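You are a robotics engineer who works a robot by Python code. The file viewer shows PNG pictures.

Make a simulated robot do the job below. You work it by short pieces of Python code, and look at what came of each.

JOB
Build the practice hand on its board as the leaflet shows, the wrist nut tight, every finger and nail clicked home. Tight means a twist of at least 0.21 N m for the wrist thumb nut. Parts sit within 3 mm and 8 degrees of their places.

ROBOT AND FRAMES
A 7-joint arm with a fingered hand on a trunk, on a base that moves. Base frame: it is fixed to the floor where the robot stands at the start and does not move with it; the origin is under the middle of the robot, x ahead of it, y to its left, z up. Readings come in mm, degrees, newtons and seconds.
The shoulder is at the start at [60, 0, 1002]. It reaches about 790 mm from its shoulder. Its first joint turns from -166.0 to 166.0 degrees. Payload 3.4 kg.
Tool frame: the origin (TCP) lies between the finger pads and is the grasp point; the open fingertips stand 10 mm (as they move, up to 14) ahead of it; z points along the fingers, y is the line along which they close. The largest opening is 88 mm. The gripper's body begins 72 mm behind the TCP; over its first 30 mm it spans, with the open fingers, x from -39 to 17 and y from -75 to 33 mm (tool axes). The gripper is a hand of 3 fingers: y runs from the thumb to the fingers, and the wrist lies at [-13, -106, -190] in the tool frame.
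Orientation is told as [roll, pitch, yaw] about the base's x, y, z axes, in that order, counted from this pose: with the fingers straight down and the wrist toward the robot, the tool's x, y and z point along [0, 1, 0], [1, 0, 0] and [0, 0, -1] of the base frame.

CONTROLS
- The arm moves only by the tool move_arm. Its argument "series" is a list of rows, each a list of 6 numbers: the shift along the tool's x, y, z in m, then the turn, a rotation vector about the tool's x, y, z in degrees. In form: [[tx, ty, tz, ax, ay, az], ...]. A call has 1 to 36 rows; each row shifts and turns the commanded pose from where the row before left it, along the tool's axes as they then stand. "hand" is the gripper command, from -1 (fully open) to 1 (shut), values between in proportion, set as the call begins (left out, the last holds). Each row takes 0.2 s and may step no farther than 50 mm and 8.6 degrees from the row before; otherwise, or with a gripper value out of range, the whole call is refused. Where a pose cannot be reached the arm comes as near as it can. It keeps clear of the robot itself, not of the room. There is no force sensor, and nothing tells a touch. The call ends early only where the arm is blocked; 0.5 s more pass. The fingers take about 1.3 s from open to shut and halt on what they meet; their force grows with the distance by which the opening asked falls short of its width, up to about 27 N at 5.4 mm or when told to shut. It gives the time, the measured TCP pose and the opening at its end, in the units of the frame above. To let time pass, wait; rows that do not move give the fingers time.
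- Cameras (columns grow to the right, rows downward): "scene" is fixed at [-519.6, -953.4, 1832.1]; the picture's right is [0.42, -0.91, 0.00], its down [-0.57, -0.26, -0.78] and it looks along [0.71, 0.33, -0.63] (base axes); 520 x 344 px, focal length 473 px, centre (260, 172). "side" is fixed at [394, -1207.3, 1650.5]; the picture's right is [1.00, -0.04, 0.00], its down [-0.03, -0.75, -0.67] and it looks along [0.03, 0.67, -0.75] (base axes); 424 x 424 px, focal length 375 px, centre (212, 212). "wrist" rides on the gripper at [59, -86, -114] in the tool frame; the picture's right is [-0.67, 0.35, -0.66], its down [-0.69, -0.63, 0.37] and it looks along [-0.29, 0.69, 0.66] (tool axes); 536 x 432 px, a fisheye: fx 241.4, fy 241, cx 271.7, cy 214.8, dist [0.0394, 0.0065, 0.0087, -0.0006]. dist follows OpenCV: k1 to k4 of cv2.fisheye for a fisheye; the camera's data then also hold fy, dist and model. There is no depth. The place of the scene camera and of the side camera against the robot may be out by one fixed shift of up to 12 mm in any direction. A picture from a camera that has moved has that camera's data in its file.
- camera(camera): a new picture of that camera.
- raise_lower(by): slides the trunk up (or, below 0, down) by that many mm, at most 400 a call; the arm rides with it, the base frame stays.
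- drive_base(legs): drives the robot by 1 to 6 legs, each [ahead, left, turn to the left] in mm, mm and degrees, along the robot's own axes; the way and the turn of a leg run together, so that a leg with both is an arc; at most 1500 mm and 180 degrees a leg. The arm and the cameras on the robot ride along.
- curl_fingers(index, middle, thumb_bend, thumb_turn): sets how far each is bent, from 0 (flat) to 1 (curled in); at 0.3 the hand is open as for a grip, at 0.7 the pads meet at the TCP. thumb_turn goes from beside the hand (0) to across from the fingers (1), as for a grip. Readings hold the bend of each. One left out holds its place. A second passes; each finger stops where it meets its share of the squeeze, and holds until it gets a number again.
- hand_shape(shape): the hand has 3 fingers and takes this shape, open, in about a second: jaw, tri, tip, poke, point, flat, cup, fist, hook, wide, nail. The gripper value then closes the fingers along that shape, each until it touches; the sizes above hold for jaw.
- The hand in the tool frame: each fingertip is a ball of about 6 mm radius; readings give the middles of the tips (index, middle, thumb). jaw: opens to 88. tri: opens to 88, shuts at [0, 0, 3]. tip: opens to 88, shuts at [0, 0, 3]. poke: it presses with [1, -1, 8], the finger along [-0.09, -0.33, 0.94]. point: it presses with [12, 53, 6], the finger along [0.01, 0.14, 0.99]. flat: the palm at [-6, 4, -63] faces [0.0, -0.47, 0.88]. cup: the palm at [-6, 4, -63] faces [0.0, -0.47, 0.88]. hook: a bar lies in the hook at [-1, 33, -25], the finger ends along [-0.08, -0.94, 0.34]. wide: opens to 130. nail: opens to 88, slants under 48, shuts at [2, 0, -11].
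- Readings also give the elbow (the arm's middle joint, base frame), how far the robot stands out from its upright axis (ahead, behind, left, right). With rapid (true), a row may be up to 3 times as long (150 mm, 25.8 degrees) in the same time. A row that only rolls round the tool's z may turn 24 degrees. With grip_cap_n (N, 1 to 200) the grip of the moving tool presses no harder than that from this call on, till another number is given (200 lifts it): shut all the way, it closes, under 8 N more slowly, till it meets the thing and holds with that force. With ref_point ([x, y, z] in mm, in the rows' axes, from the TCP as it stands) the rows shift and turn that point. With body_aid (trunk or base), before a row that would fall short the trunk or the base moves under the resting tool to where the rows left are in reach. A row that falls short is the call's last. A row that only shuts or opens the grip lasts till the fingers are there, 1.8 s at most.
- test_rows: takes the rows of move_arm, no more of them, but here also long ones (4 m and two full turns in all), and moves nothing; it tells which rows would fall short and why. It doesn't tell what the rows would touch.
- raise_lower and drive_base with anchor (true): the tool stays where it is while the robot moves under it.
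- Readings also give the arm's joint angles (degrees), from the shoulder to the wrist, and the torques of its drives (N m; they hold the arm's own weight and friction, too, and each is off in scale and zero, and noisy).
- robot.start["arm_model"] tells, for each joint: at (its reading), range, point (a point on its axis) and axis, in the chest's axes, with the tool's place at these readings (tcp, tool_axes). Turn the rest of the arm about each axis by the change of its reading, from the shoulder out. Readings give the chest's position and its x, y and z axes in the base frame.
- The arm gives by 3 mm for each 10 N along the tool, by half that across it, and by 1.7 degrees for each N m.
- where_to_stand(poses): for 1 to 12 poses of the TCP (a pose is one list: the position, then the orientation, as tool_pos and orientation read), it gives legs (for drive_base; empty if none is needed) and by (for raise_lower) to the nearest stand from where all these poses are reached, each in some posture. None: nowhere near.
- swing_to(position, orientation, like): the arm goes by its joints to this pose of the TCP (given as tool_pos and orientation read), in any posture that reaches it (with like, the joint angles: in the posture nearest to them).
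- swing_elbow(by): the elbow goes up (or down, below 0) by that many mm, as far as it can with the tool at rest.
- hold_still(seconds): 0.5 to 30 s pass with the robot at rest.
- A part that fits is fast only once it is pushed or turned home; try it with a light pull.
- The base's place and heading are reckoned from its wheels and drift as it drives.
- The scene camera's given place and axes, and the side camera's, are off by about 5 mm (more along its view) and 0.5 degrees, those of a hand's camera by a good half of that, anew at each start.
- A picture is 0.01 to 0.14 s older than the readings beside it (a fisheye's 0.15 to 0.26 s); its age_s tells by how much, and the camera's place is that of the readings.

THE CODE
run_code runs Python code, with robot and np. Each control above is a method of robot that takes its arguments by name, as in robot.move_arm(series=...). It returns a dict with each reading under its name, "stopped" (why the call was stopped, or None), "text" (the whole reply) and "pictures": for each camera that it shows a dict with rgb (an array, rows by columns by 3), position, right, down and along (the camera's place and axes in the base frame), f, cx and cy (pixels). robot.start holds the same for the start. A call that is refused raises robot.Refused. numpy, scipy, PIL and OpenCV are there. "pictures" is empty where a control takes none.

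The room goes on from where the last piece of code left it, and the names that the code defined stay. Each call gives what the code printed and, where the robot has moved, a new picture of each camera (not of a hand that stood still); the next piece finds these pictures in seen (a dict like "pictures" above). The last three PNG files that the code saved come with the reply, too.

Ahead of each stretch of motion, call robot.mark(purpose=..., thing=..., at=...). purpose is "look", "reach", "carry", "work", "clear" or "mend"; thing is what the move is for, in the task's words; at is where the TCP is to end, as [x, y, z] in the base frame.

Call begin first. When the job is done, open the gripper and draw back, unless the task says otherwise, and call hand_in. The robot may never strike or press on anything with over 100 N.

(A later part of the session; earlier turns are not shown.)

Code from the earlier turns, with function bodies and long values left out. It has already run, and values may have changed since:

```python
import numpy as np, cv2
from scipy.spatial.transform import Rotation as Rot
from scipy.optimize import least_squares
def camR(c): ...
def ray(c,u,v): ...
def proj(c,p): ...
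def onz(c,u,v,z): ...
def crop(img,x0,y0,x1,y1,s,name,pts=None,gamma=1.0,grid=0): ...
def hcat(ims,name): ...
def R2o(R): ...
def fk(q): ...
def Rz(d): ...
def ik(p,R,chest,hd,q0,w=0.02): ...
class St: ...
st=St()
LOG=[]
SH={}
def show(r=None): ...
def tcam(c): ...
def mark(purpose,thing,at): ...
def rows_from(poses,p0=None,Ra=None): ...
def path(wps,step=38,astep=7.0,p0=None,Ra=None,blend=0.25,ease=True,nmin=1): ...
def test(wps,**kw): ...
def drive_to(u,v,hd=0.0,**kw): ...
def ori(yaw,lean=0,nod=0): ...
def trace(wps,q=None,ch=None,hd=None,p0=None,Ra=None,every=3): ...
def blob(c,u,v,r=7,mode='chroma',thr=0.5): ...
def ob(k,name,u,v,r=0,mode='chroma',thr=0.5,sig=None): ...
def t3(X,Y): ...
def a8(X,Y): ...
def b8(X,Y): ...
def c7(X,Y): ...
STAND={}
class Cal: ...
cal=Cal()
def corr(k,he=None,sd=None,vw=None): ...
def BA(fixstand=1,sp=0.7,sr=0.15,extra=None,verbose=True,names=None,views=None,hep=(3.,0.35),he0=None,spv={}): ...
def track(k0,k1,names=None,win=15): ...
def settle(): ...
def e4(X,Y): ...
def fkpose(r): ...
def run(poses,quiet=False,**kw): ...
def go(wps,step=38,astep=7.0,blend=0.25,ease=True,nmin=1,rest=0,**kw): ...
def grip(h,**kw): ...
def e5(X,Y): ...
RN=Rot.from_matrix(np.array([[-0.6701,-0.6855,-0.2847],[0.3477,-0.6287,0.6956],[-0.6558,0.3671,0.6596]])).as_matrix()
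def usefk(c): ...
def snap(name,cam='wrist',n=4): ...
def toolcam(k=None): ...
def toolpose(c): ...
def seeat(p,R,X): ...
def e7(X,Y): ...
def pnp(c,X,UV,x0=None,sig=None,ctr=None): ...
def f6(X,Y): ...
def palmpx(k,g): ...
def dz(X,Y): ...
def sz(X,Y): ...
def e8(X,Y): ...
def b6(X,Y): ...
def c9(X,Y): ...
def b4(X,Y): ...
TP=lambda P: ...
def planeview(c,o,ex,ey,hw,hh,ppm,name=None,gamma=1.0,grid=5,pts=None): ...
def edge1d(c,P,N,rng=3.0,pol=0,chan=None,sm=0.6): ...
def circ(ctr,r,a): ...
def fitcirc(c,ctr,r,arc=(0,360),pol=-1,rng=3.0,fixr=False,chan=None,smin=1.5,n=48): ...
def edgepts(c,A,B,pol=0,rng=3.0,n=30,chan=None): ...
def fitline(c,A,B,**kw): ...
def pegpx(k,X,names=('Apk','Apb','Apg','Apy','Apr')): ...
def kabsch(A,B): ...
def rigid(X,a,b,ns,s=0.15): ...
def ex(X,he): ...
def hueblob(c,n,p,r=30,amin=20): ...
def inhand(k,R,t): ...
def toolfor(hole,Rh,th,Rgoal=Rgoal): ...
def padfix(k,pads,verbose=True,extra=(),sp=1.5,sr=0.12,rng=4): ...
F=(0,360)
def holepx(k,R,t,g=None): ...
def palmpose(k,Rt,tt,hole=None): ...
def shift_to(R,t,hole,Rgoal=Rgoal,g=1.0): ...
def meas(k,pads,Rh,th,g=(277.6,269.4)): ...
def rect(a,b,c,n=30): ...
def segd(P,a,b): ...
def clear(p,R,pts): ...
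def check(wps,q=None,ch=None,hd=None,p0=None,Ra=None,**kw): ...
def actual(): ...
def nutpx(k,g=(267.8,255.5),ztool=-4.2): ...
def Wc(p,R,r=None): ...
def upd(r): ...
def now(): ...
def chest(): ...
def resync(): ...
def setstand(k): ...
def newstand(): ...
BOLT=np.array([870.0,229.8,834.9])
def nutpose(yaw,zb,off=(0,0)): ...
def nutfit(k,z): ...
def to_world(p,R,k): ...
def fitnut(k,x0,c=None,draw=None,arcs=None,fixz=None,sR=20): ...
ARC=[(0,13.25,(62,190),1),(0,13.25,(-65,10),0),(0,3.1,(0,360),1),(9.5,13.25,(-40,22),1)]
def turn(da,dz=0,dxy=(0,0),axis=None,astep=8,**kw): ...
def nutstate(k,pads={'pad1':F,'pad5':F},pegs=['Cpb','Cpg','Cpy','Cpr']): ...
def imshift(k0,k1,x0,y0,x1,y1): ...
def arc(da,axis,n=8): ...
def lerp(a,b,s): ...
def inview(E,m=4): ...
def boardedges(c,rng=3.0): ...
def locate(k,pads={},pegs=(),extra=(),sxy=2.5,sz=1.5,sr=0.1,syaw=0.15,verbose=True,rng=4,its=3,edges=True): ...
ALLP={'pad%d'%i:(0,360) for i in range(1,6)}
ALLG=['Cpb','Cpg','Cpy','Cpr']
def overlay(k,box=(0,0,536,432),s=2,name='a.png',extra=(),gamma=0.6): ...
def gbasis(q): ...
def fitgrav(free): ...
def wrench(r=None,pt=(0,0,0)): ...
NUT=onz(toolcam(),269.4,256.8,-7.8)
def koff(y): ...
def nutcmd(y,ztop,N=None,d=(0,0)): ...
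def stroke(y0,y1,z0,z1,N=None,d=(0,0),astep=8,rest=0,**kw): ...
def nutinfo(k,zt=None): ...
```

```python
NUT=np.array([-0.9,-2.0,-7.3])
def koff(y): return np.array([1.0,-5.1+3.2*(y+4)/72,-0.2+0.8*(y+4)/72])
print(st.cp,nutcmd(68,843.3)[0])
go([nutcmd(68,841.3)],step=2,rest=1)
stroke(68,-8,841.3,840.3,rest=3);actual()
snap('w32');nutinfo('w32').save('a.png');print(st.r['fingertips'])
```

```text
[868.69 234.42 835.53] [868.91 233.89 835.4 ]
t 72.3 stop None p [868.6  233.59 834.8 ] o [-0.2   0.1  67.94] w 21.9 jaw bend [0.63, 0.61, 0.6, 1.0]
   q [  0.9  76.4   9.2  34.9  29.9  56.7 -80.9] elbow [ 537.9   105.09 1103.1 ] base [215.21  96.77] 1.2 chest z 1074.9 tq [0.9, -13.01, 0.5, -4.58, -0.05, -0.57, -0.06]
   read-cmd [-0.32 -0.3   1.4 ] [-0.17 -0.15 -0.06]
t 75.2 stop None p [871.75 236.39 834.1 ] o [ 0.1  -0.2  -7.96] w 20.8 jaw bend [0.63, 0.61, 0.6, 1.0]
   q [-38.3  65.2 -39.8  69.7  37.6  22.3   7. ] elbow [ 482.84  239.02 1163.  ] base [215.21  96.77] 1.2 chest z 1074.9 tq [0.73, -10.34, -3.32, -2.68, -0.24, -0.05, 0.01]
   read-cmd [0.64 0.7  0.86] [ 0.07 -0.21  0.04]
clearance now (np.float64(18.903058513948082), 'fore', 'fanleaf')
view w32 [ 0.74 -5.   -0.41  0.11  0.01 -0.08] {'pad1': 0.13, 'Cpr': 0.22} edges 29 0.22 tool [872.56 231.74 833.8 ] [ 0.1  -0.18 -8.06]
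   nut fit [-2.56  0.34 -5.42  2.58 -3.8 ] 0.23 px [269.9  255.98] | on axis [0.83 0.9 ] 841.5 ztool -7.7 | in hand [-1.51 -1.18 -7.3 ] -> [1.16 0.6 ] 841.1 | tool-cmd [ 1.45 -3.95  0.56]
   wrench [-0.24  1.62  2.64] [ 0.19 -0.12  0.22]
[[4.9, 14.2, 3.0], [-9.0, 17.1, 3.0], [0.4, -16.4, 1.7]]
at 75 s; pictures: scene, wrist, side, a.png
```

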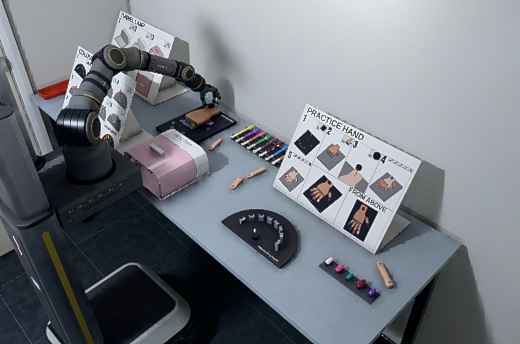

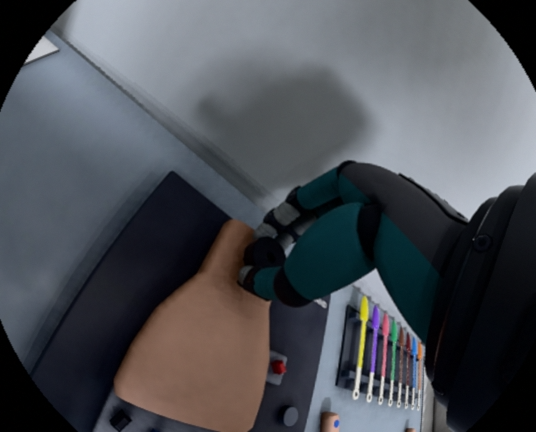

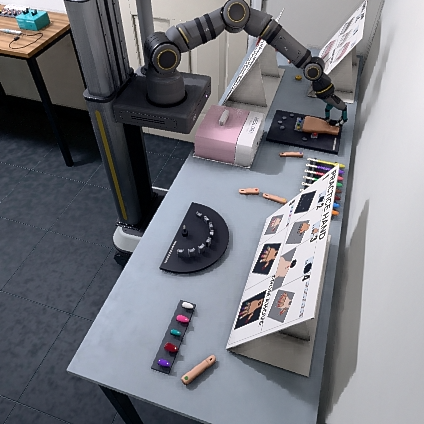

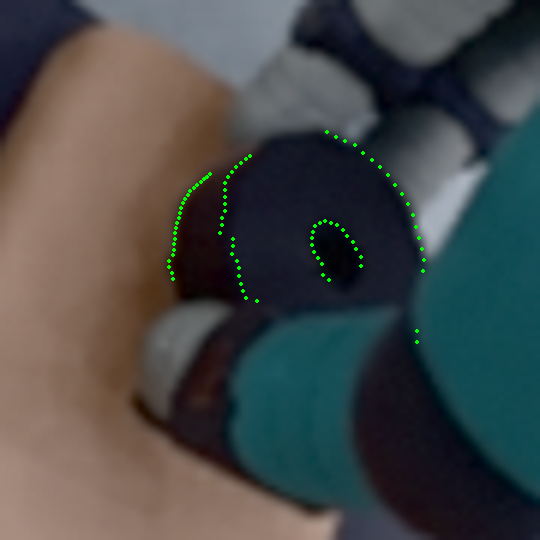

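```python
grip(0.16,quiet=True)
NG=np.array([-1.6,0.2,0.0])   # axis point in the tool, TCP level
stroke(-8,66,837,839.3,N=NG,rest=3);actual()
snap('w33');nutinfo('w33').save('a.png');print(st.r['fingertips'])
```

```text
t 79.3 stop None p [868.61 231.15 838.  ] o [-0.2   0.2  65.94] w 36.8 jaw bend [0.53, 0.53, 0.51, 1.0]
   q [  1.7  73.8  10.6  39.   28.5  54.2 -79.5] elbow [ 537.51  103.15 1117.2 ] base [215.21  96.77] 1.2 chest z 1075.8 tq [-0.06, -14.17, 1.25, -4.86, 0.39, -0.17, 0.06]
   read-cmd [ 1.15 -1.1  -0.72] [-0.26 -0.1  -0.06]
clearance now (np.float64(114.92459581687697), 'fore', 'fanleaf')
view w33 [ 0.42 -1.6  -0.9   0.09  0.03  0.01] {'pad1': 0.06, 'pad5': 0.11, 'Cpb': 0.1, 'Cpg': 0.08, 'Cpy': 0.18, 'Cpr': 0.26} edges 28 0.3 tool [869.16 229.82 838.72] [-0.06  0.14 66.11]
   nut fit [-0.37  0.27 -4.42  2.78 -0.9 ] 0.21 px [266.39 254.24] | on axis [-0.17  0.27] 842.9 ztool -4.1 | in hand [ 1.17 -2.02 -7.3 ] -> [-2.73 -1.33] 846.0 | tool-cmd [ 1.7  -2.44  0.  ]
   wrench [0.75 0.01 0.44] [-0.04  0.18  0.15]
[[5.2, 23.9, 3.3], [-8.7, 24.0, 3.3], [0.0, -25.5, 2.0]]
at 79 s; pictures: scene, wrist, side, a.png
```

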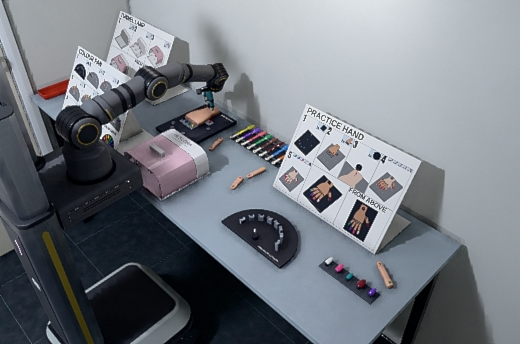

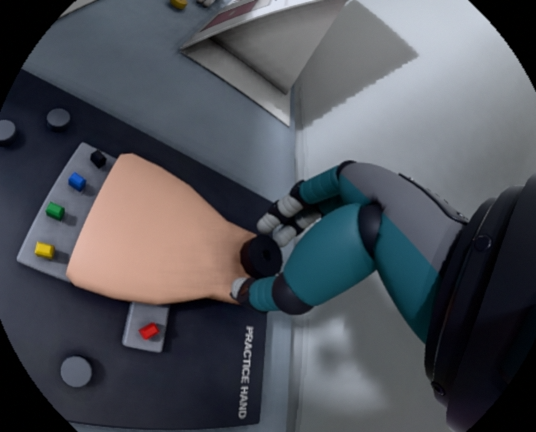

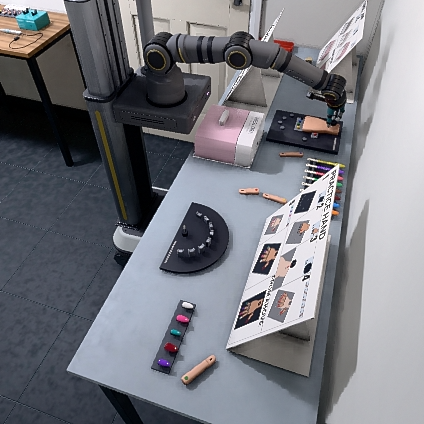

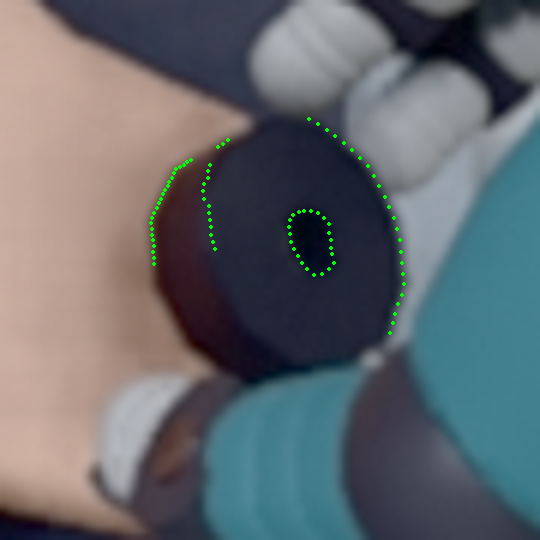

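```python
def koff(y): return np.array([1.4,-5.0+2.6*(y+4)/70,-0.1])
def cycle(k,z0,z1,y0=66,y1=-4,cap=12,back=True):
    go([nutcmd(y0,z0,NG)],quiet=True,hand=1.0,grip_cap_n=cap);grip(1.0,quiet=True);print('gripped',st.r['width'],*wrench())
    stroke(y0,y1,z0,z1,N=NG,rest=2,quiet=True);print('turned',st.r['time_s'],st.r['width'],st.r['joint torques'],*wrench());actual();snap(k+'e')
    if back:
        grip(0.18,quiet=True);stroke(y1,y0,z1,z1,N=NG,rest=3,quiet=True);snap(k);return nutinfo(k)
cycle('w34',840.0,839.3).save('a.png');nutinfo('w34e').save('b.png');show()
```

```text
gripped 21.1 [-2.73  0.13  0.61] [-0.13 -0.09 -0.06]
turned 83.5 19.8 [1.62, -11.41, -4.09, -3.43, -0.34, -0.51, 0.0] [-1.11  2.85  0.92] [ 0.22 -0.07  0.22]
clearance now (np.float64(30.464554266192977), 'fore', 'fanleaf')
view w34 [-0.49 -1.    0.39  0.16  0.08  0.05] {'pad1': 0.08, 'pad5': 0.09, 'Cpb': 0.18, 'Cpg': 0.19, 'Cpy': 0.06, 'Cpr': 0.3} edges 28 0.2 tool [868.62 231.1  839.57] [-0.16  0.08 66.19]
   nut fit [-0.86 -1.25 -4.18  3.34 -2.43] 0.29 px [265.81 256.66] | on axis [-0.22  0.36] 842.7 ztool -3.1 | in hand [ 0.82 -3.68 -7.3 ] -> [-3.63 -1.72] 846.9 | tool-cmd [ 1.56 -1.57  0.17]
   wrench [ 0.98 -0.26  0.62] [-0.05  0.26  0.16]
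view w34e [-0.1  -6.74 -0.75  0.12  0.    0.47] {'Cpr': 1.01} edges 31 0.52 tool [870.99 231.29 837.51] [ 0.28 -0.06 -3.57]
   nut fit [-0.69 -0.7  -4.45  3.7  -2.95] 0.32 px [266.23 255.72] | on axis [0.49 0.64] 841.6 ztool -4.1 | in hand [ 0.84 -2.94 -7.3 ] -> [-1.9   2.48] 844.8 | tool-cmd [ 2.48 -5.12 -1.89]
   wrench [-1.11  2.85  0.92] [ 0.22 -0.07  0.22]
t 87.5 stop None p [867.89 232.6  839.3 ] o [-0.2   0.2  66.14] w 36.3 jaw bend [0.53, 0.53, 0.54, 1.0]
   q [  2.3  73.6  12.2  39.5  26.8  53.7 -79.2] elbow [ 539.08  100.2  1118.4 ] base [215.21  96.77] 1.2 chest z 1074.9 tq [-0.3, -14.22, 1.28, -4.71, 0.43, -0.19, 0.03]
at 88 s; pictures: scene, wrist, side, a.png, b.png
```

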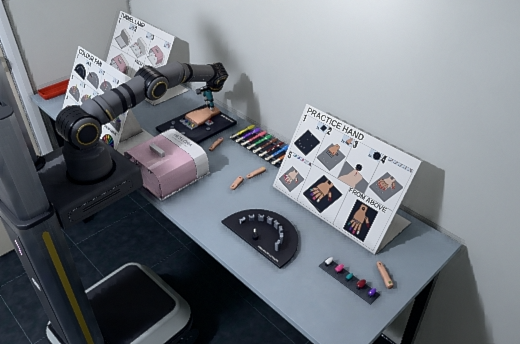

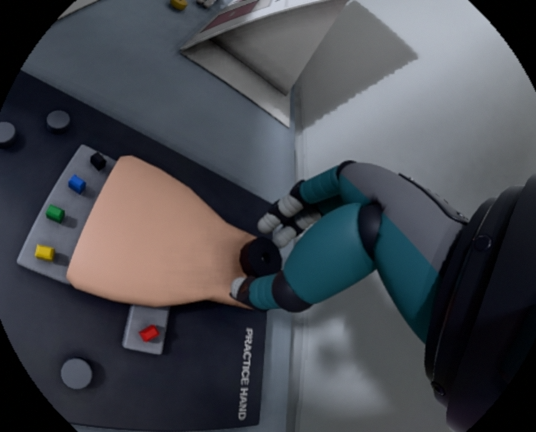

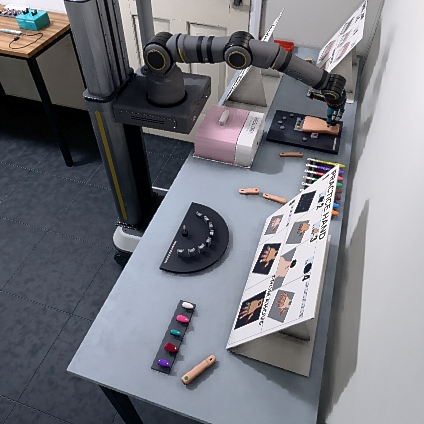

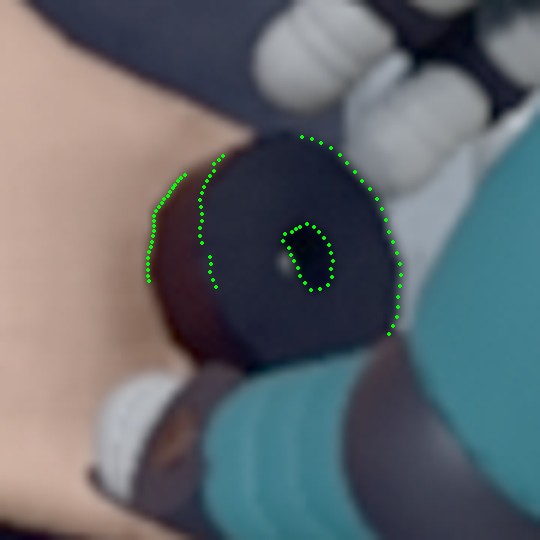

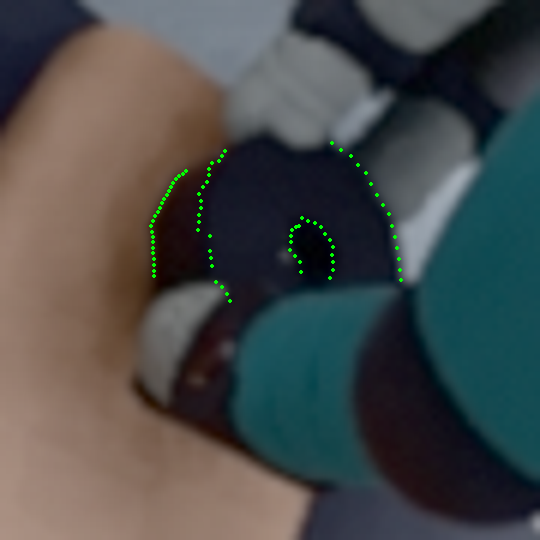

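```python
def gon(k,z0=842.8,Rc=13.5,H=9.5,free=False,show_=True):
    c=dict(corr(k));c['rgb']=255*(c['rgb']/255)**0.7;d=c['position'][:2]-BOLT[:2];a0=np.arctan2(d[1],d[0])
    rel=np.r_[np.radians(np.linspace(-75,-5,30)),np.radians(np.linspace(5,45,16))];far=np.radians(np.linspace(105,255,50))
    A=np.r_[a0+rel,a0+far];dz=np.r_[np.ones(len(rel)),np.zeros(len(far))]
    def P3(x,A):
        ph=(A-x[1]+np.pi/12)%(np.pi/6)-np.pi/12;r=x[2]*np.cos(np.pi/12)/np.cos(ph)
        return np.stack([BOLT[0]+x[4]*np.sin(a0)+r*np.cos(A),BOLT[1]-x[4]*np.cos(a0)+r*np.sin(A),x[0]-dz*x[3]],-1)
    x=np.array([z0,0,Rc,H,0]);P=proj(c,P3(x,A));ctr=proj(c,[BOLT[0],BOLT[1],z0-H/2]);N=P-ctr;N/=np.linalg.norm(N,axis=1,keepdims=True)
    t,s=edge1d(c,P,N,3,1,sm=0.5);E=P+t[:,None]*N;ok=s>5
    def dist(x):
        Af=np.r_[a0+np.radians(np.linspace(-90,60,300)),a0+np.radians(np.linspace(90,270,360))];dd=np.r_[np.ones(300),np.zeros(360)]
        ph=(Af-x[1]+np.pi/12)%(np.pi/6)-np.pi/12;r=x[2]*np.cos(np.pi/12)/np.cos(ph)
        Q=proj(c,np.stack([BOLT[0]+x[4]*np.sin(a0)+r*np.cos(Af),BOLT[1]-x[4]*np.cos(a0)+r*np.sin(Af),x[0]-dd*x[3]],-1))-ctr
        an=np.arctan2(Q[:,1],Q[:,0]);o=np.argsort(an);e=E[ok]-ctr
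        return np.linalg.norm(e,axis=1)-np.interp(np.arctan2(e[:,1],e[:,0]),an[o],np.linalg.norm(Q,axis=1)[o],period=2*np.pi)
    best=min((least_squares(lambda y:np.r_[dist(y)/0.15,(y[2]-Rc)/(1 if free else .01),(y[3]-H)/(1 if free else .01),y[4]/.5],[z0,np.radians(a),Rc,H,0],loss='soft_l1') for a in(0,7.5,15,22.5)),key=lambda o:o.cost)
    x=best.x;print(k,'top z %.2f angle %.1f R %.2f H %.2f side %.2f'%(x[0],np.degrees(x[1])%30,x[2],x[3],x[4]),'res %.2f'%np.median(np.abs(dist(x))),ok.sum())
    return x,crop(c['rgb'],230,220,300,290,8,None,pts=E[ok])
hcat([gon(k_,free=True)[1] for k_ in('w33','w34')],'a.png')
```

```text
w33 top z 842.53 angle 11.2 R 13.61 H 9.44 side 0.00 res 0.07 95
w34 top z 842.57 angle 29.6 R 13.36 H 9.97 side 0.25 res 0.10 92
at 88 s; pictures: a.png
```

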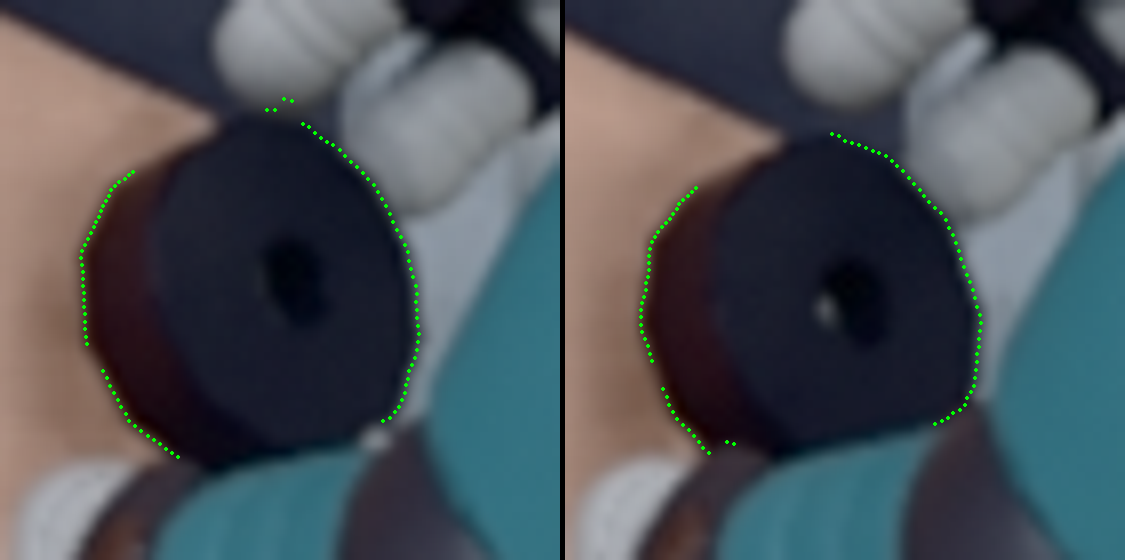

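```python
KS=['w8','w9','w10','w14','w15','w19','w21','w22','w23','w24','w28','w29','w30','w31','w33','w34']
for k_ in('w19','w21','w22','w23'): locate(k_,{n:F for n in(('pad3','pad4','pad5') if k_!='w23' else ('pad1','pad5'))},ALLG if k_=='w23' else [],verbose=False)
POSE={k_:(corr(k_)['position'].copy(),camR(corr(k_))) for k_ in SH if k_ in STAND}
def he_res(x,free):
    he=cal.he.copy();he[:3]+=x[:3];r=[]
    for k_ in KS:
        s=STAND[k_];c=corr(k_,he=he,sd=x[4:7] if s==1 else x[7:10],vw=np.array([0,0,x[3],0,0,0]))
        r.append(np.r_[(c['position']-POSE[k_][0])/0.6,Rot.from_matrix(camR(c)@POSE[k_][1].T).as_rotvec(degrees=True)[2]/0.15])
    los=RN.T@(-toolcam()['position']);los/=np.linalg.norm(los)
    return np.r_[np.ravel(r),(x[:3]-los*(los@x[:3]))/free]
for free in(0.7,5):
    o=least_squares(he_res,np.zeros(10),args=(free,),loss='soft_l1');sd=np.sqrt(np.diag(np.linalg.inv(o.jac.T@o.jac)))
    print(free,'cost',round(o.cost,1),'dcam(tool)',RN@o.x[:3],'+-',sd[:3],'dz',o.x[3].round(2),'stands',o.x[4:])
    if free==0.7: best=o;print((o.fun[:-3].reshape(-1,4)*[.6,.6,.6,.15]).round(1).tolist())
o0=least_squares(lambda y:he_res(np.r_[0,0,0,y],1),np.zeros(7),loss='soft_l1');print('no shift cost',o0.cost)
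```

```text
0.7 cost 18.3 dcam(tool) [-1.78  1.63  2.04] +- [0.73 0.6  0.92] dz 1.53 stands [-2.17 -2.11  0.02 -0.36 -2.7   0.  ]
[[0.2, -0.5, 0.3, 0.0], [0.3, -0.0, 1.0, 0.0], [-0.5, 0.5, 0.3, 0.1], [-0.1, 0.1, 0.2, 0.1], [-0.1, 0.3, 0.2, 0.1], [0.3, -0.6, 0.8, -0.1], [-0.2, 0.1, -0.0, -0.2], [-0.4, -0.1, -0.2, 0.0], [-0.5, 0.1, -0.1, -0.0], [-0.1, 0.0, -0.4, -0.1], [0.9, 1.0, 1.0, 0.1], [0.1, -0.4, -1.2, 0.4], [-0.2, -0.1, -1.3, -0.0], [-0.4, 0.1, -1.2, 0.1], [0.2, 0.2, 0.4, -0.0], [1.1, -0.4, -0.9, -0.1]]
5 cost 17.5 dcam(tool) [-2.15  1.58  1.36] +- [1.04 0.75 0.97] dz 0.82 stands [-2.34 -2.14  0.03 -0.66 -2.55  0.01]
no shift cost 25.73445629336478
at 88 s; pictures: none, as the robot has not moved
```

```python
dcam=np.array([-1.9,2.1,2.8])
o=least_squares(lambda y:he_res(np.r_[RN.T@dcam,y],5),np.zeros(7),loss='soft_l1');print(o.x,o.cost)
tool_old={k_:toolpose(corr(k_)) for k_ in('w34',)}
cal.he[:3]+=RN.T@dcam;DZ=float(o.x[0]);old2=cal.stand[2].copy()
cal.stand[1]=o.x[1:4].copy();cal.stand[2]=o.x[4:7].copy()
_corr0=corr
def corr(k,he=None,sd=None,vw=None):
    c=_corr0(k,he,sd,vw)
    if c.get('model')=='fisheye': c['position']=c['position']+[0,0,DZ]
    return c
_Wc0=Wc
def Wc(p,R,r=None):
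    p,R=_Wc0(p,R,r);return p+[0,0,DZ],R
for k_,(p,R) in POSE.items():
    c=corr(k_,vw=np.zeros(6));cal.view[k_]=np.r_[p-c['position'],Rot.from_matrix(R@camR(c).T).as_rotvec(degrees=True)]
shift=np.r_[(cal.stand[2]-old2)[:2],DZ];st.cp=st.cp+shift;upd(st.r);LOG.pop()
for k_ in SH:
    if STAND.get(k_)==2: SH[k_]['cp']=SH[k_]['cp']+shift
for k_ in('w23','w24','w28','w29','w30','w31','w32','w33','w34','w34e'): 
    pt,Rt=toolpose(corr(k_));print(k_,round(R2o(Rt)[2]),pt,pt-SH[k_]['cp'],cal.view[k_][:3])
print(toolcam()['position'],[onz(toolcam(),269,256.5,z) for z in(-4,-5)])
```

```text
[ 2.25 -2.43 -2.55  0.01 -0.65 -3.08  0.01] 18.53996923854412
w23 62 [866.72 227.13 866.42] [ 0.39 -1.3   2.01] [ 0.42 -0.11  0.12]
w24 62 [866.49 230.1  851.34] [ 1.38 -1.23  2.34] [ 0.08 -0.    0.47]
w28 -4 [868.17 230.6  845.56] [ 0.96 -0.98  0.25] [-1.07 -0.5  -0.93]
w29 67 [867.43 231.32 844.53] [ 0.68 -0.96  0.45] [-0.15  0.38  1.19]
w30 68 [867.51 231.36 841.88] [ 0.56 -0.82  1.61] [0.18 0.09 1.33]
w31 68 [867.21 231.39 838.84] [ 0.56 -0.79  1.07] [ 0.36 -0.11  1.26]
w32 -8 [870.74 233.91 836.6 ] [1.67 0.46 1.1 ] [ 0.84 -0.26  0.13]
w33 66 [866.57 228.68 841.53] [ 1.15 -1.34  0.56] [-0.17 -0.19 -0.35]
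w34 66 [866.03 229.95 842.36] [ 1.01 -0.48  0.72] [-1.09  0.41  0.94]
w34e -4 [869.01 233.3  840.32] [ 2.54 -0.87 -1.33] [-0.14 -2.15 -0.2 ]
[  55.29  -83.35 -109.44] [array([-3.28,  0.56, -4.  ]), array([-2.72, -0.24, -5.  ])]
at 88 s; pictures: none, as the robot has not moved
```

```python
def koff(y): return np.array([1.1,-0.9,0.5])
NG=np.array([-2.5,0.0,0.0])
go([nutcmd(68,837.6,NG)],quiet=True,rest=1);grip(1.0,quiet=True,grip_cap_n=12);print('gripped',st.r['width'],*wrench())
stroke(68,-5,837.6,837.0,N=NG,rest=1,quiet=True);print('turned',st.r['time_s'],st.r['width'],st.r['joint torques'],*wrench());actual()
go([(st.cp+[0,0,2.5],None)],rest=2,quiet=True);print('pull',st.r['joint torques'],*wrench())
snap('w35e');nutinfo('w35e',-4.8).save('a.png')
```

```text
gripped 19.5 [-0.62 -1.36  0.21] [0.09 0.12 0.06]
turned 92.8 20.6 [1.12, -11.57, -3.25, -3.11, -0.23, -0.41, -0.1] [0.57 2.65 1.49] [-0.06  0.22 -0.07]
clearance now (np.float64(29.018005721359017), 'fore', 'fanleaf')
pull [1.94, -12.16, -4.18, -3.43, -0.25, -0.32, -0.08] [-0.1   3.81 -0.58] [-0.14 -0.19 -0.06]
view w35e [-0.53 -1.29  0.3   0.14 -0.02 -0.05] {'Cpr': 0.47} edges 29 0.29 tool [870.74 233.05 836.14] [ 0.16 -0.12 -5.07]
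   nut fit [-2.8   0.34 -4.62  1.46 -3.15] 0.38 px [269.01 256.02] | on axis [0.54 0.65] 841.1 ztool -5.0 | in hand [-2.7   0.19 -4.8 ] -> [0.69 0.53] 840.9 | tool-cmd [ 1.63 -0.14 -2.86]
   wrench [-0.1   3.81 -0.58] [-0.14 -0.19 -0.06]
at 94 s; pictures: scene, wrist, side, a.png
```

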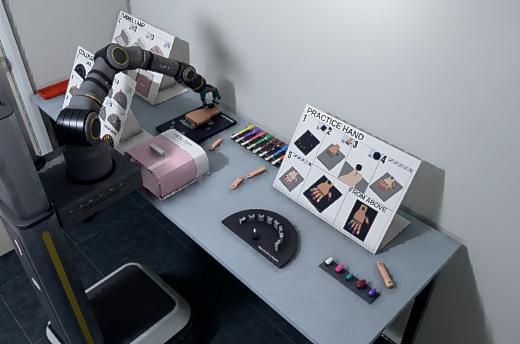

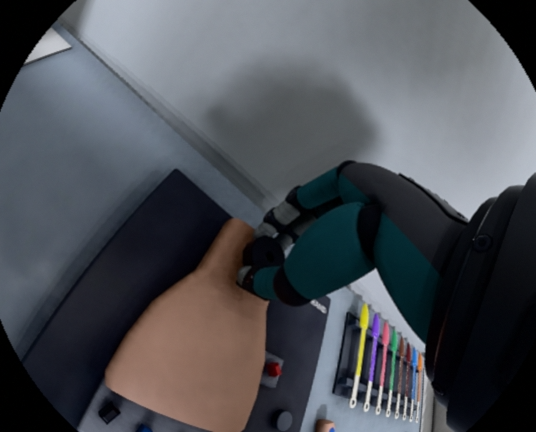

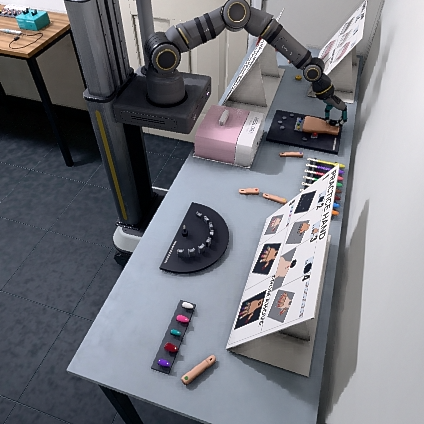

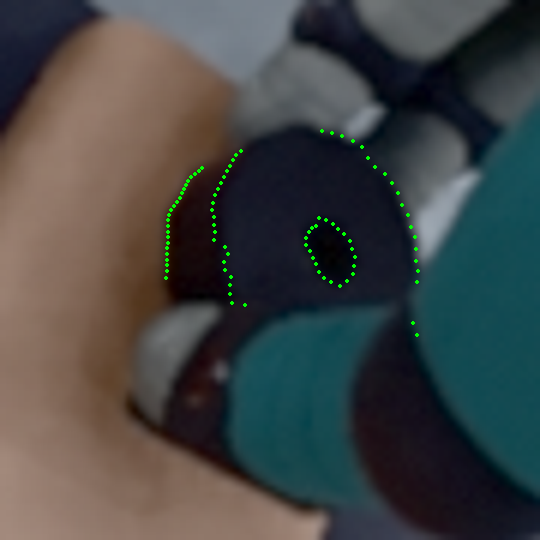

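```python
def koff(y): return np.array([1.1,-0.9-1.5*(68-y)/73,0.3])
YA,YB=68,-5
def back(z,k=None):
    # open, and wind back while the fingers finish opening
    grip(0.2,quiet=True);stroke(YB,YA,z,z,N=NG,rest=3 if k else 0,quiet=True)
    if k:
        snap(k);locate(k,ALLP,ALLG,verbose=False);x_,im=gon(k,z0=z+4.8,free=True);print('   mid z %.2f'%(x_[0]-x_[3]/2));return im
def fwd(z0,z1,cap=12,y1=None):
    grip(1.0,quiet=True,grip_cap_n=cap);w=st.r['width']
    stroke(YA,YB if y1 is None else y1,z0,z1,N=NG,quiet=True);F_,T_=wrench();print('t',st.r['time_s'],st.r['stopped'],'w',w,st.r['width'],'tq',st.r['joint torques'],'F',F_,'T',T_);actual()
ims=[back(837.2,'w35')]
fwd(837.2,836.8);back(836.8)
fwd(836.8,836.4);back(836.4)
fwd(836.4,836.0);ims.append(back(836.0,'w38'));hcat(ims,'a.png');show()
```

```text
w35 top z 842.90 angle 24.5 R 12.54 H 11.44 side 0.75 res 0.21 93
   mid z 837.18
t 101.7 None w 20.7 20.5 tq [-0.35, -12.51, -3.12, -4.28, -0.08, -0.21, 0.05] F [ 0.96  0.17 -1.42] T [ 0.24 -0.17  0.23]
clearance now (np.float64(28.959140991291278), 'fore', 'fanleaf')
t 109.7 None w 23.5 21.3 tq [-0.07, -11.93, -2.85, -4.28, -0.07, -0.3, 0.04] F [-1.09  0.03  0.43] T [ 0.19 -0.26  0.17]
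clearance now (np.float64(28.04604061973744), 'fore', 'fanleaf')
t 117.8 None w 20.3 19.9 tq [-0.16, -11.18, -2.65, -3.64, -0.07, 0.06, 0.02] F [0.16 0.28 1.03] T [ 0.16 -0.32  0.16]
clearance now (np.float64(28.807960208069176), 'fore', 'fanleaf')
w38 top z 842.20 angle 22.7 R 12.88 H 10.93 side 0.48 res 0.16 94
   mid z 836.73
t 122.1 stop None p [867.84 230.89 835.65] o [ 0.    0.2  67.91] w 35.9 jaw bend [0.54, 0.54, 0.53, 1.0]
   q [  2.2  76.9  13.6  34.2  24.7  56.6 -79.2] elbow [ 537.48  103.25 1099.8 ] base [215.21  96.77] 1.2 chest z 1073.5 tq [-0.54, -13.37, 1.38, -5.32, 0.37, -0.13, 0.06]
at 122 s; pictures: scene, wrist, side, a.png
```

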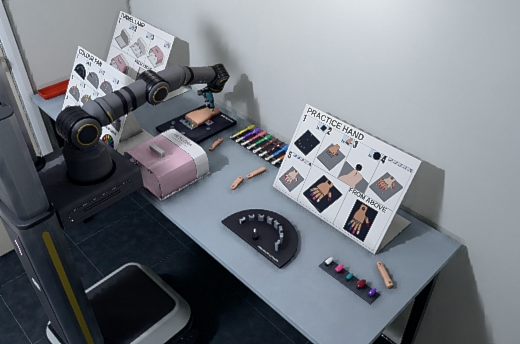

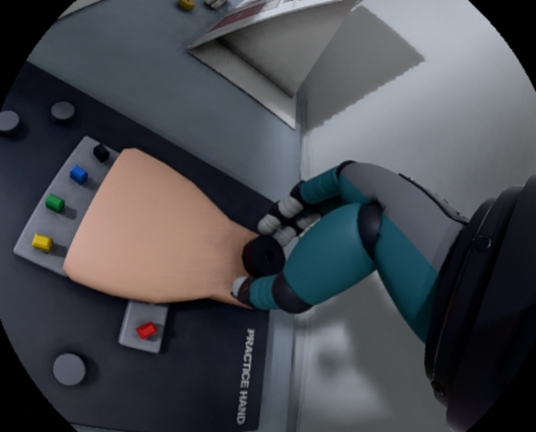

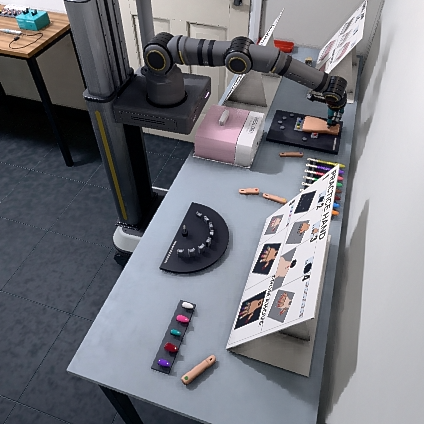

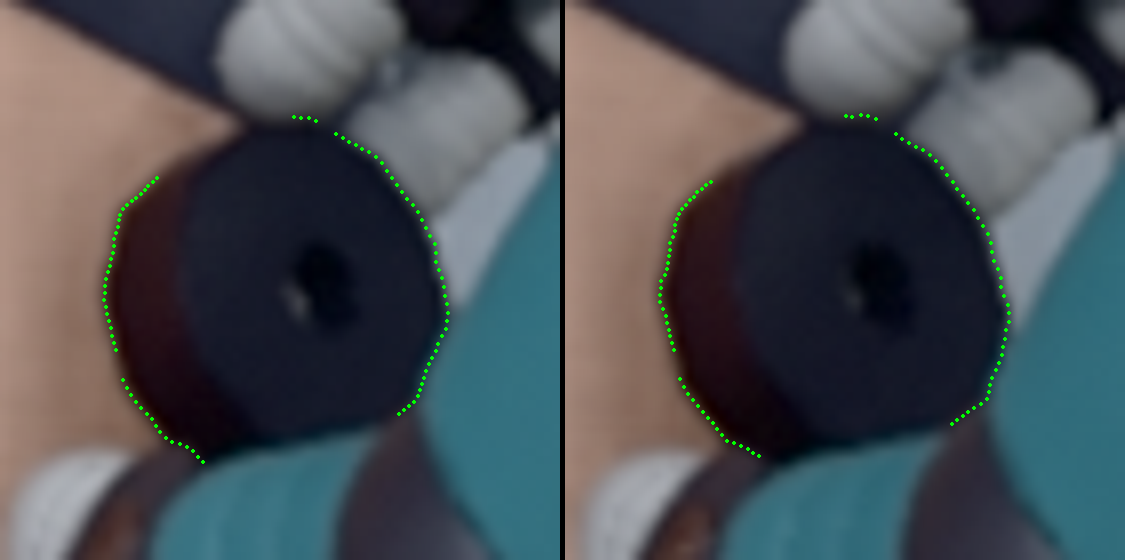

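```python
mark('work','wrist thumb nut',[862,250,845])
go([([864,240,868],ori(52,0,6))],step=20,quiet=True)
upd(robot.hand_shape(shape='poke'));settle();show();print(st.r['fingertips'])
snap('w39');c=locate('w39',ALLP,ALLG)
crop(c['rgb'],150,150,400,360,4,'a.png',gamma=0.6,grid=20,pts=proj(toolcam(),np.array(st.r['fingertips'])))
d=snap('d4','side');crop(d['rgb'],300,85,360,140,12,'b.png',gamma=0.7)
```

```text
t 125.6 stop None p [865.22 238.66 869.05] o [-0.3  -5.6  52.01] w 0.1 poke bend [0.71, 0.93, 1.0, 1.0]
   q [  6.7  60.2  17.4  62.6  32.   34.7 -75.4] elbow [ 520.51   87.87 1175.  ] base [215.21  96.77] 1.2 chest z 1073.5 tq [-0.33, -12.84, 1.81, -4.98, 0.29, -0.19, 0.03]
[[2.2, 0.1, 3.2], [-8.2, -3.7, -38.9], [5.9, -2.1, -34.6]]
view w39 [0.25 0.59 1.18 0.04 0.01 0.  ] {'Cpb': 0.07, 'Cpg': 0.33, 'Cpy': 0.18, 'Cpr': 0.12} edges 31 0.2 tool [865.02 239.26 870.06] [-0.   -5.65 52.  ]
at 126 s; pictures: scene, wrist, side, a.png, b.png
```

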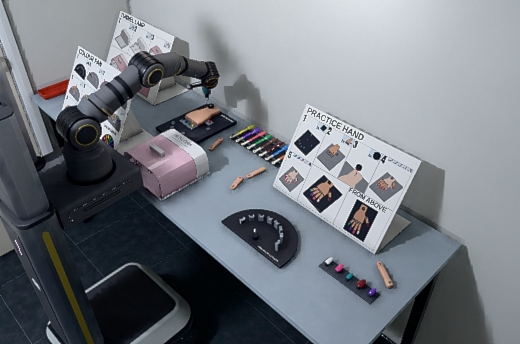

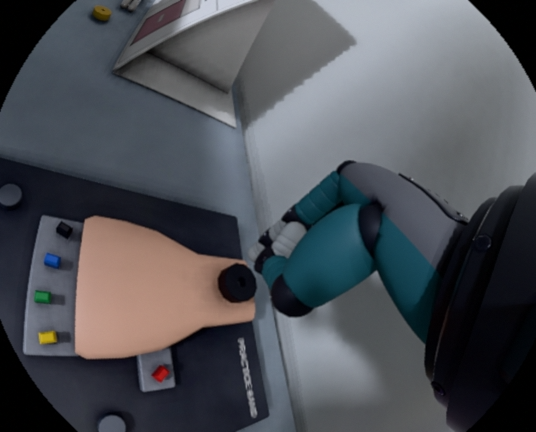

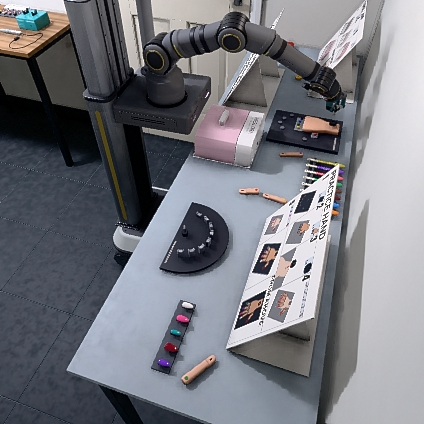

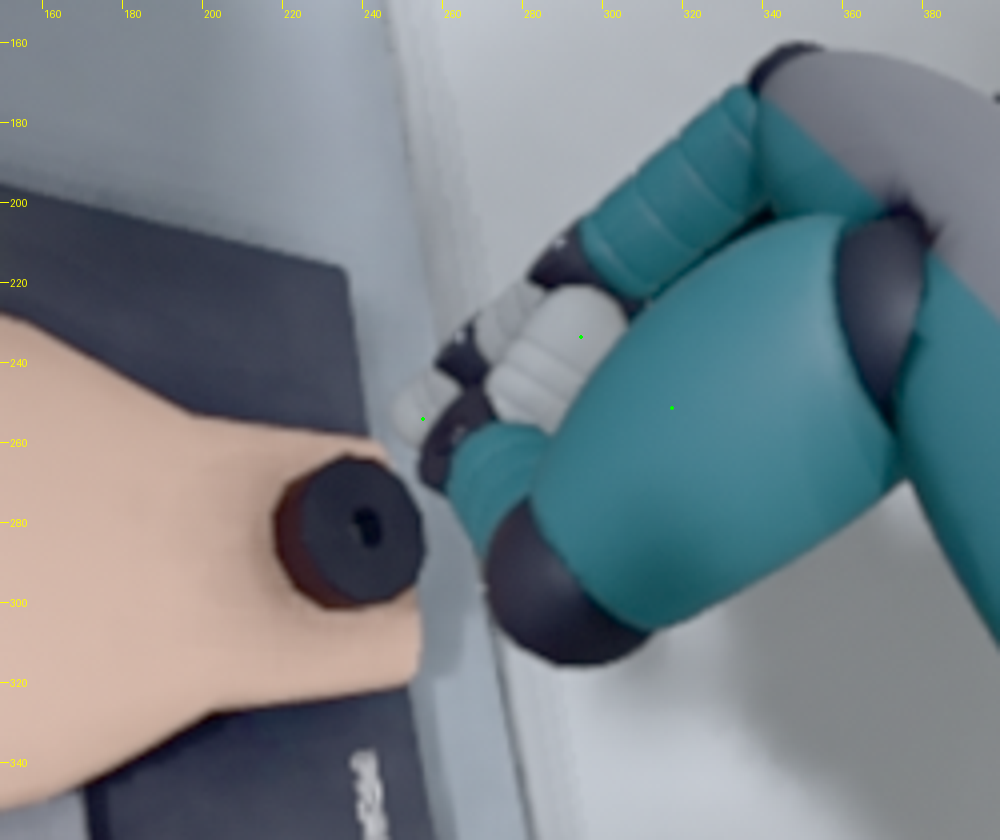

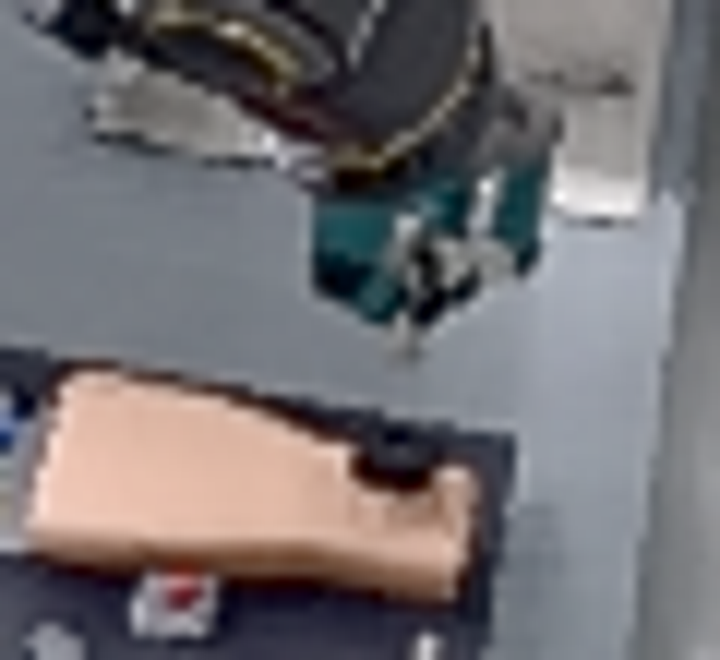

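```python
TIP=np.array([1.8,0.2,3.2]);RO=ori(48,0,12);KO=np.array([1.0,-1.0,0.8])
def tippose(phi,r,z): 
    a=np.radians(phi);return np.array([BOLT[0]+r*np.cos(a),BOLT[1]+r*np.sin(a),z])-RO@TIP-KO,RO
def orbit(p0,p1,z0,z1,r=16.5,r_in=None,dphi=26,rest=0):
    n=int(np.ceil(abs(p1-p0)/dphi));ps=[]
    for i in range(1,n+1):
        s=i/n;rr=r if r_in is None else r+(r_in-r)*max(0,1-i/3)
        ps.append(tippose(p0+(p1-p0)*s,rr,z0+(z1-z0)*s))
    return run(ps+[ps[-1]]*rest)
x_,im0=gon('w39',841.6,free=True);print('mid',x_[0]-x_[3]/2)
check([tippose(100,25,850),tippose(100,25,836.5)]+[tippose(a,16.5,836) for a in(45,0,-90,-180,-270)],blend=0)
go([tippose(105,25,852),tippose(100,24,836.8)],step=14,quiet=True)
orbit(100,-398,836.8,835.8,r_in=24,rest=3);print(*wrench(),st.r['fingertips'])
snap('w40');c=locate('w40',ALLP,ALLG);x_,im=gon('w40',840.5,free=True);print('mid',x_[0]-x_[3]/2)
crop(c['rgb'],190,200,310,320,8,'a.png',gamma=0.6,grid=10,pts=list(proj(c,circ([BOLT[0],BOLT[1],841.6],13.3,np.linspace(0,6.28,36)))))
```

```text
w39 top z 841.47 angle 25.3 R 13.67 H 9.21 side 0.08 res 0.07 96
mid 836.8696358975391
min clearance 116 ('cam', 'lamp') at [860.0, 235.0, 838.0] | end 126 ('cam', 'lamp') ik err 0.0 q [ 13.  65.  27.  67.  37.  23. -86.] elbow [ 523.   59. 1159.]
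t 132.0 stop None p [885.67 216.89 838.45] o [ -0.4  -11.9   47.91] w 0.1 poke bend [0.7, 0.93, 1.0, 1.0]
   q [ 14.3  67.2  25.6  61.8  35.9  27.7 -85.5] elbow [ 528.59   55.42 1144.2 ] base [215.21  96.77] 1.2 chest z 1073.5 tq [-0.84, -11.99, 2.4, -3.67, 0.18, 0.77, 0.1]
   read-cmd [ 2.9  -1.9   0.36] [-0.34 -0.22 -0.18]
[1.97 0.2  0.24] [-0.16 -0.33 -0.33] [[1.7, 0.9, 3.2], [-8.5, -2.3, -40.6], [5.0, -3.0, -35.6]]
view w40 [-0.17  0.61  1.11  0.03  0.04  0.04] {'Cpr': 0.09} edges 28 0.11 tool [884.37 217.94 839.55] [ -0.2  -12.04  47.82]
w40 top z 841.14 angle 22.2 R 13.49 H 9.62 side 0.22 res 0.11 96
mid 836.3278834014797
at 132 s; pictures: scene, wrist, side, a.png
```

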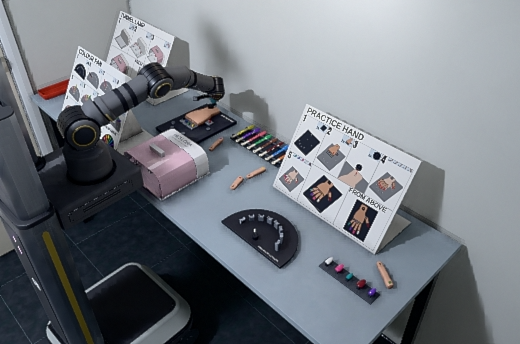

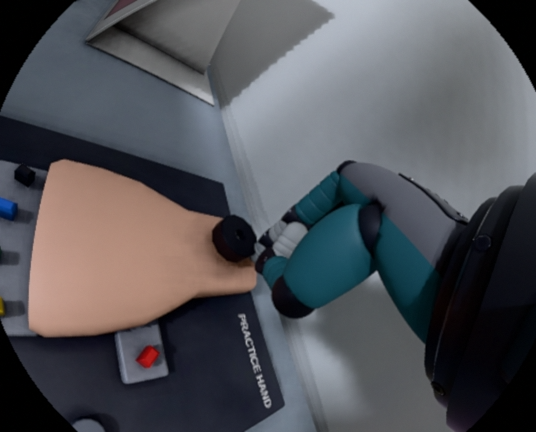

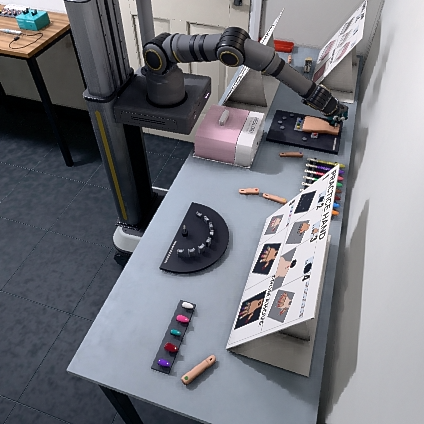

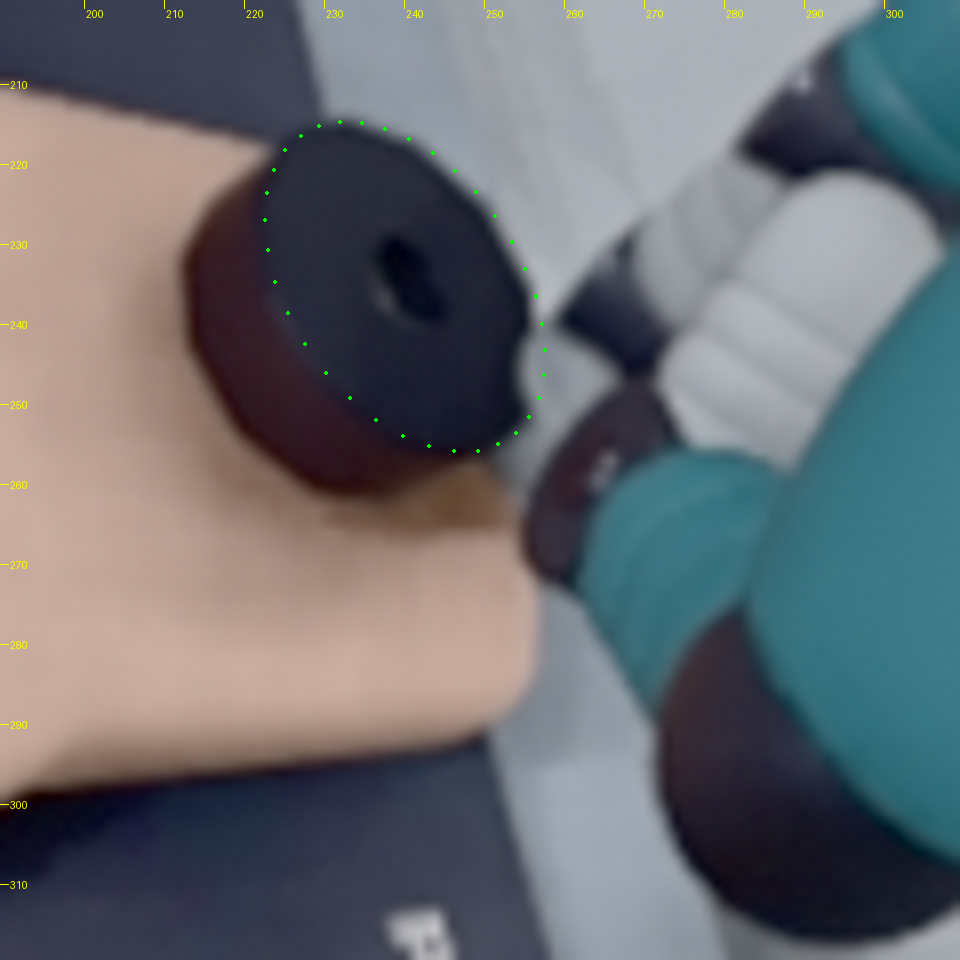

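```python
orbit(-38,-758,835.4,834.4,r=15.0,r_in=16.5,dphi=22,rest=3);print(*wrench(),st.r['fingertips'])
snap('w41');c=locate('w41',ALLP,ALLG);x_,im=gon('w41',840.5,free=True);print('mid',x_[0]-x_[3]/2)
crop(c['rgb'],190,200,310,320,8,'a.png',gamma=0.6,grid=10,pts=list(proj(c,circ([BOLT[0],BOLT[1],841.2],13.3,np.linspace(0,6.28,36)))))
```

```text
t 140.8 stop None p [883.72 216.1  836.65] o [ -0.4  -12.    47.81] w 0.1 poke bend [0.7, 0.93, 1.0, 1.0]
   q [ 14.1  66.9  24.7  62.5  38.1  27.5 -87.3] elbow [ 526.42   58.58 1148.4 ] base [215.21  96.77] 1.2 chest z 1074.8 tq [-2.69, -10.86, 3.63, -2.13, 0.15, 1.79, 0.23]
   read-cmd [ 2.14 -3.62 -0.04] [-0.26 -0.29 -0.28]
[ 5.2  -2.23  0.03] [-0.1  -0.5  -0.43] [[1.7, 0.9, 3.2], [-8.5, -2.3, -40.6], [5.0, -3.0, -35.6]]
view w41 [-1.83  1.87  0.49  0.04  0.06  0.03] {'Cpr': 0.08} edges 27 0.1 tool [883.07 216.93 837.88] [ -0.31 -12.07  47.77]
w41 top z 839.71 angle 19.2 R 13.52 H 9.61 side 0.18 res 0.08 85
mid 834.9031760959066
at 141 s; pictures: scene, wrist, side, a.png
```

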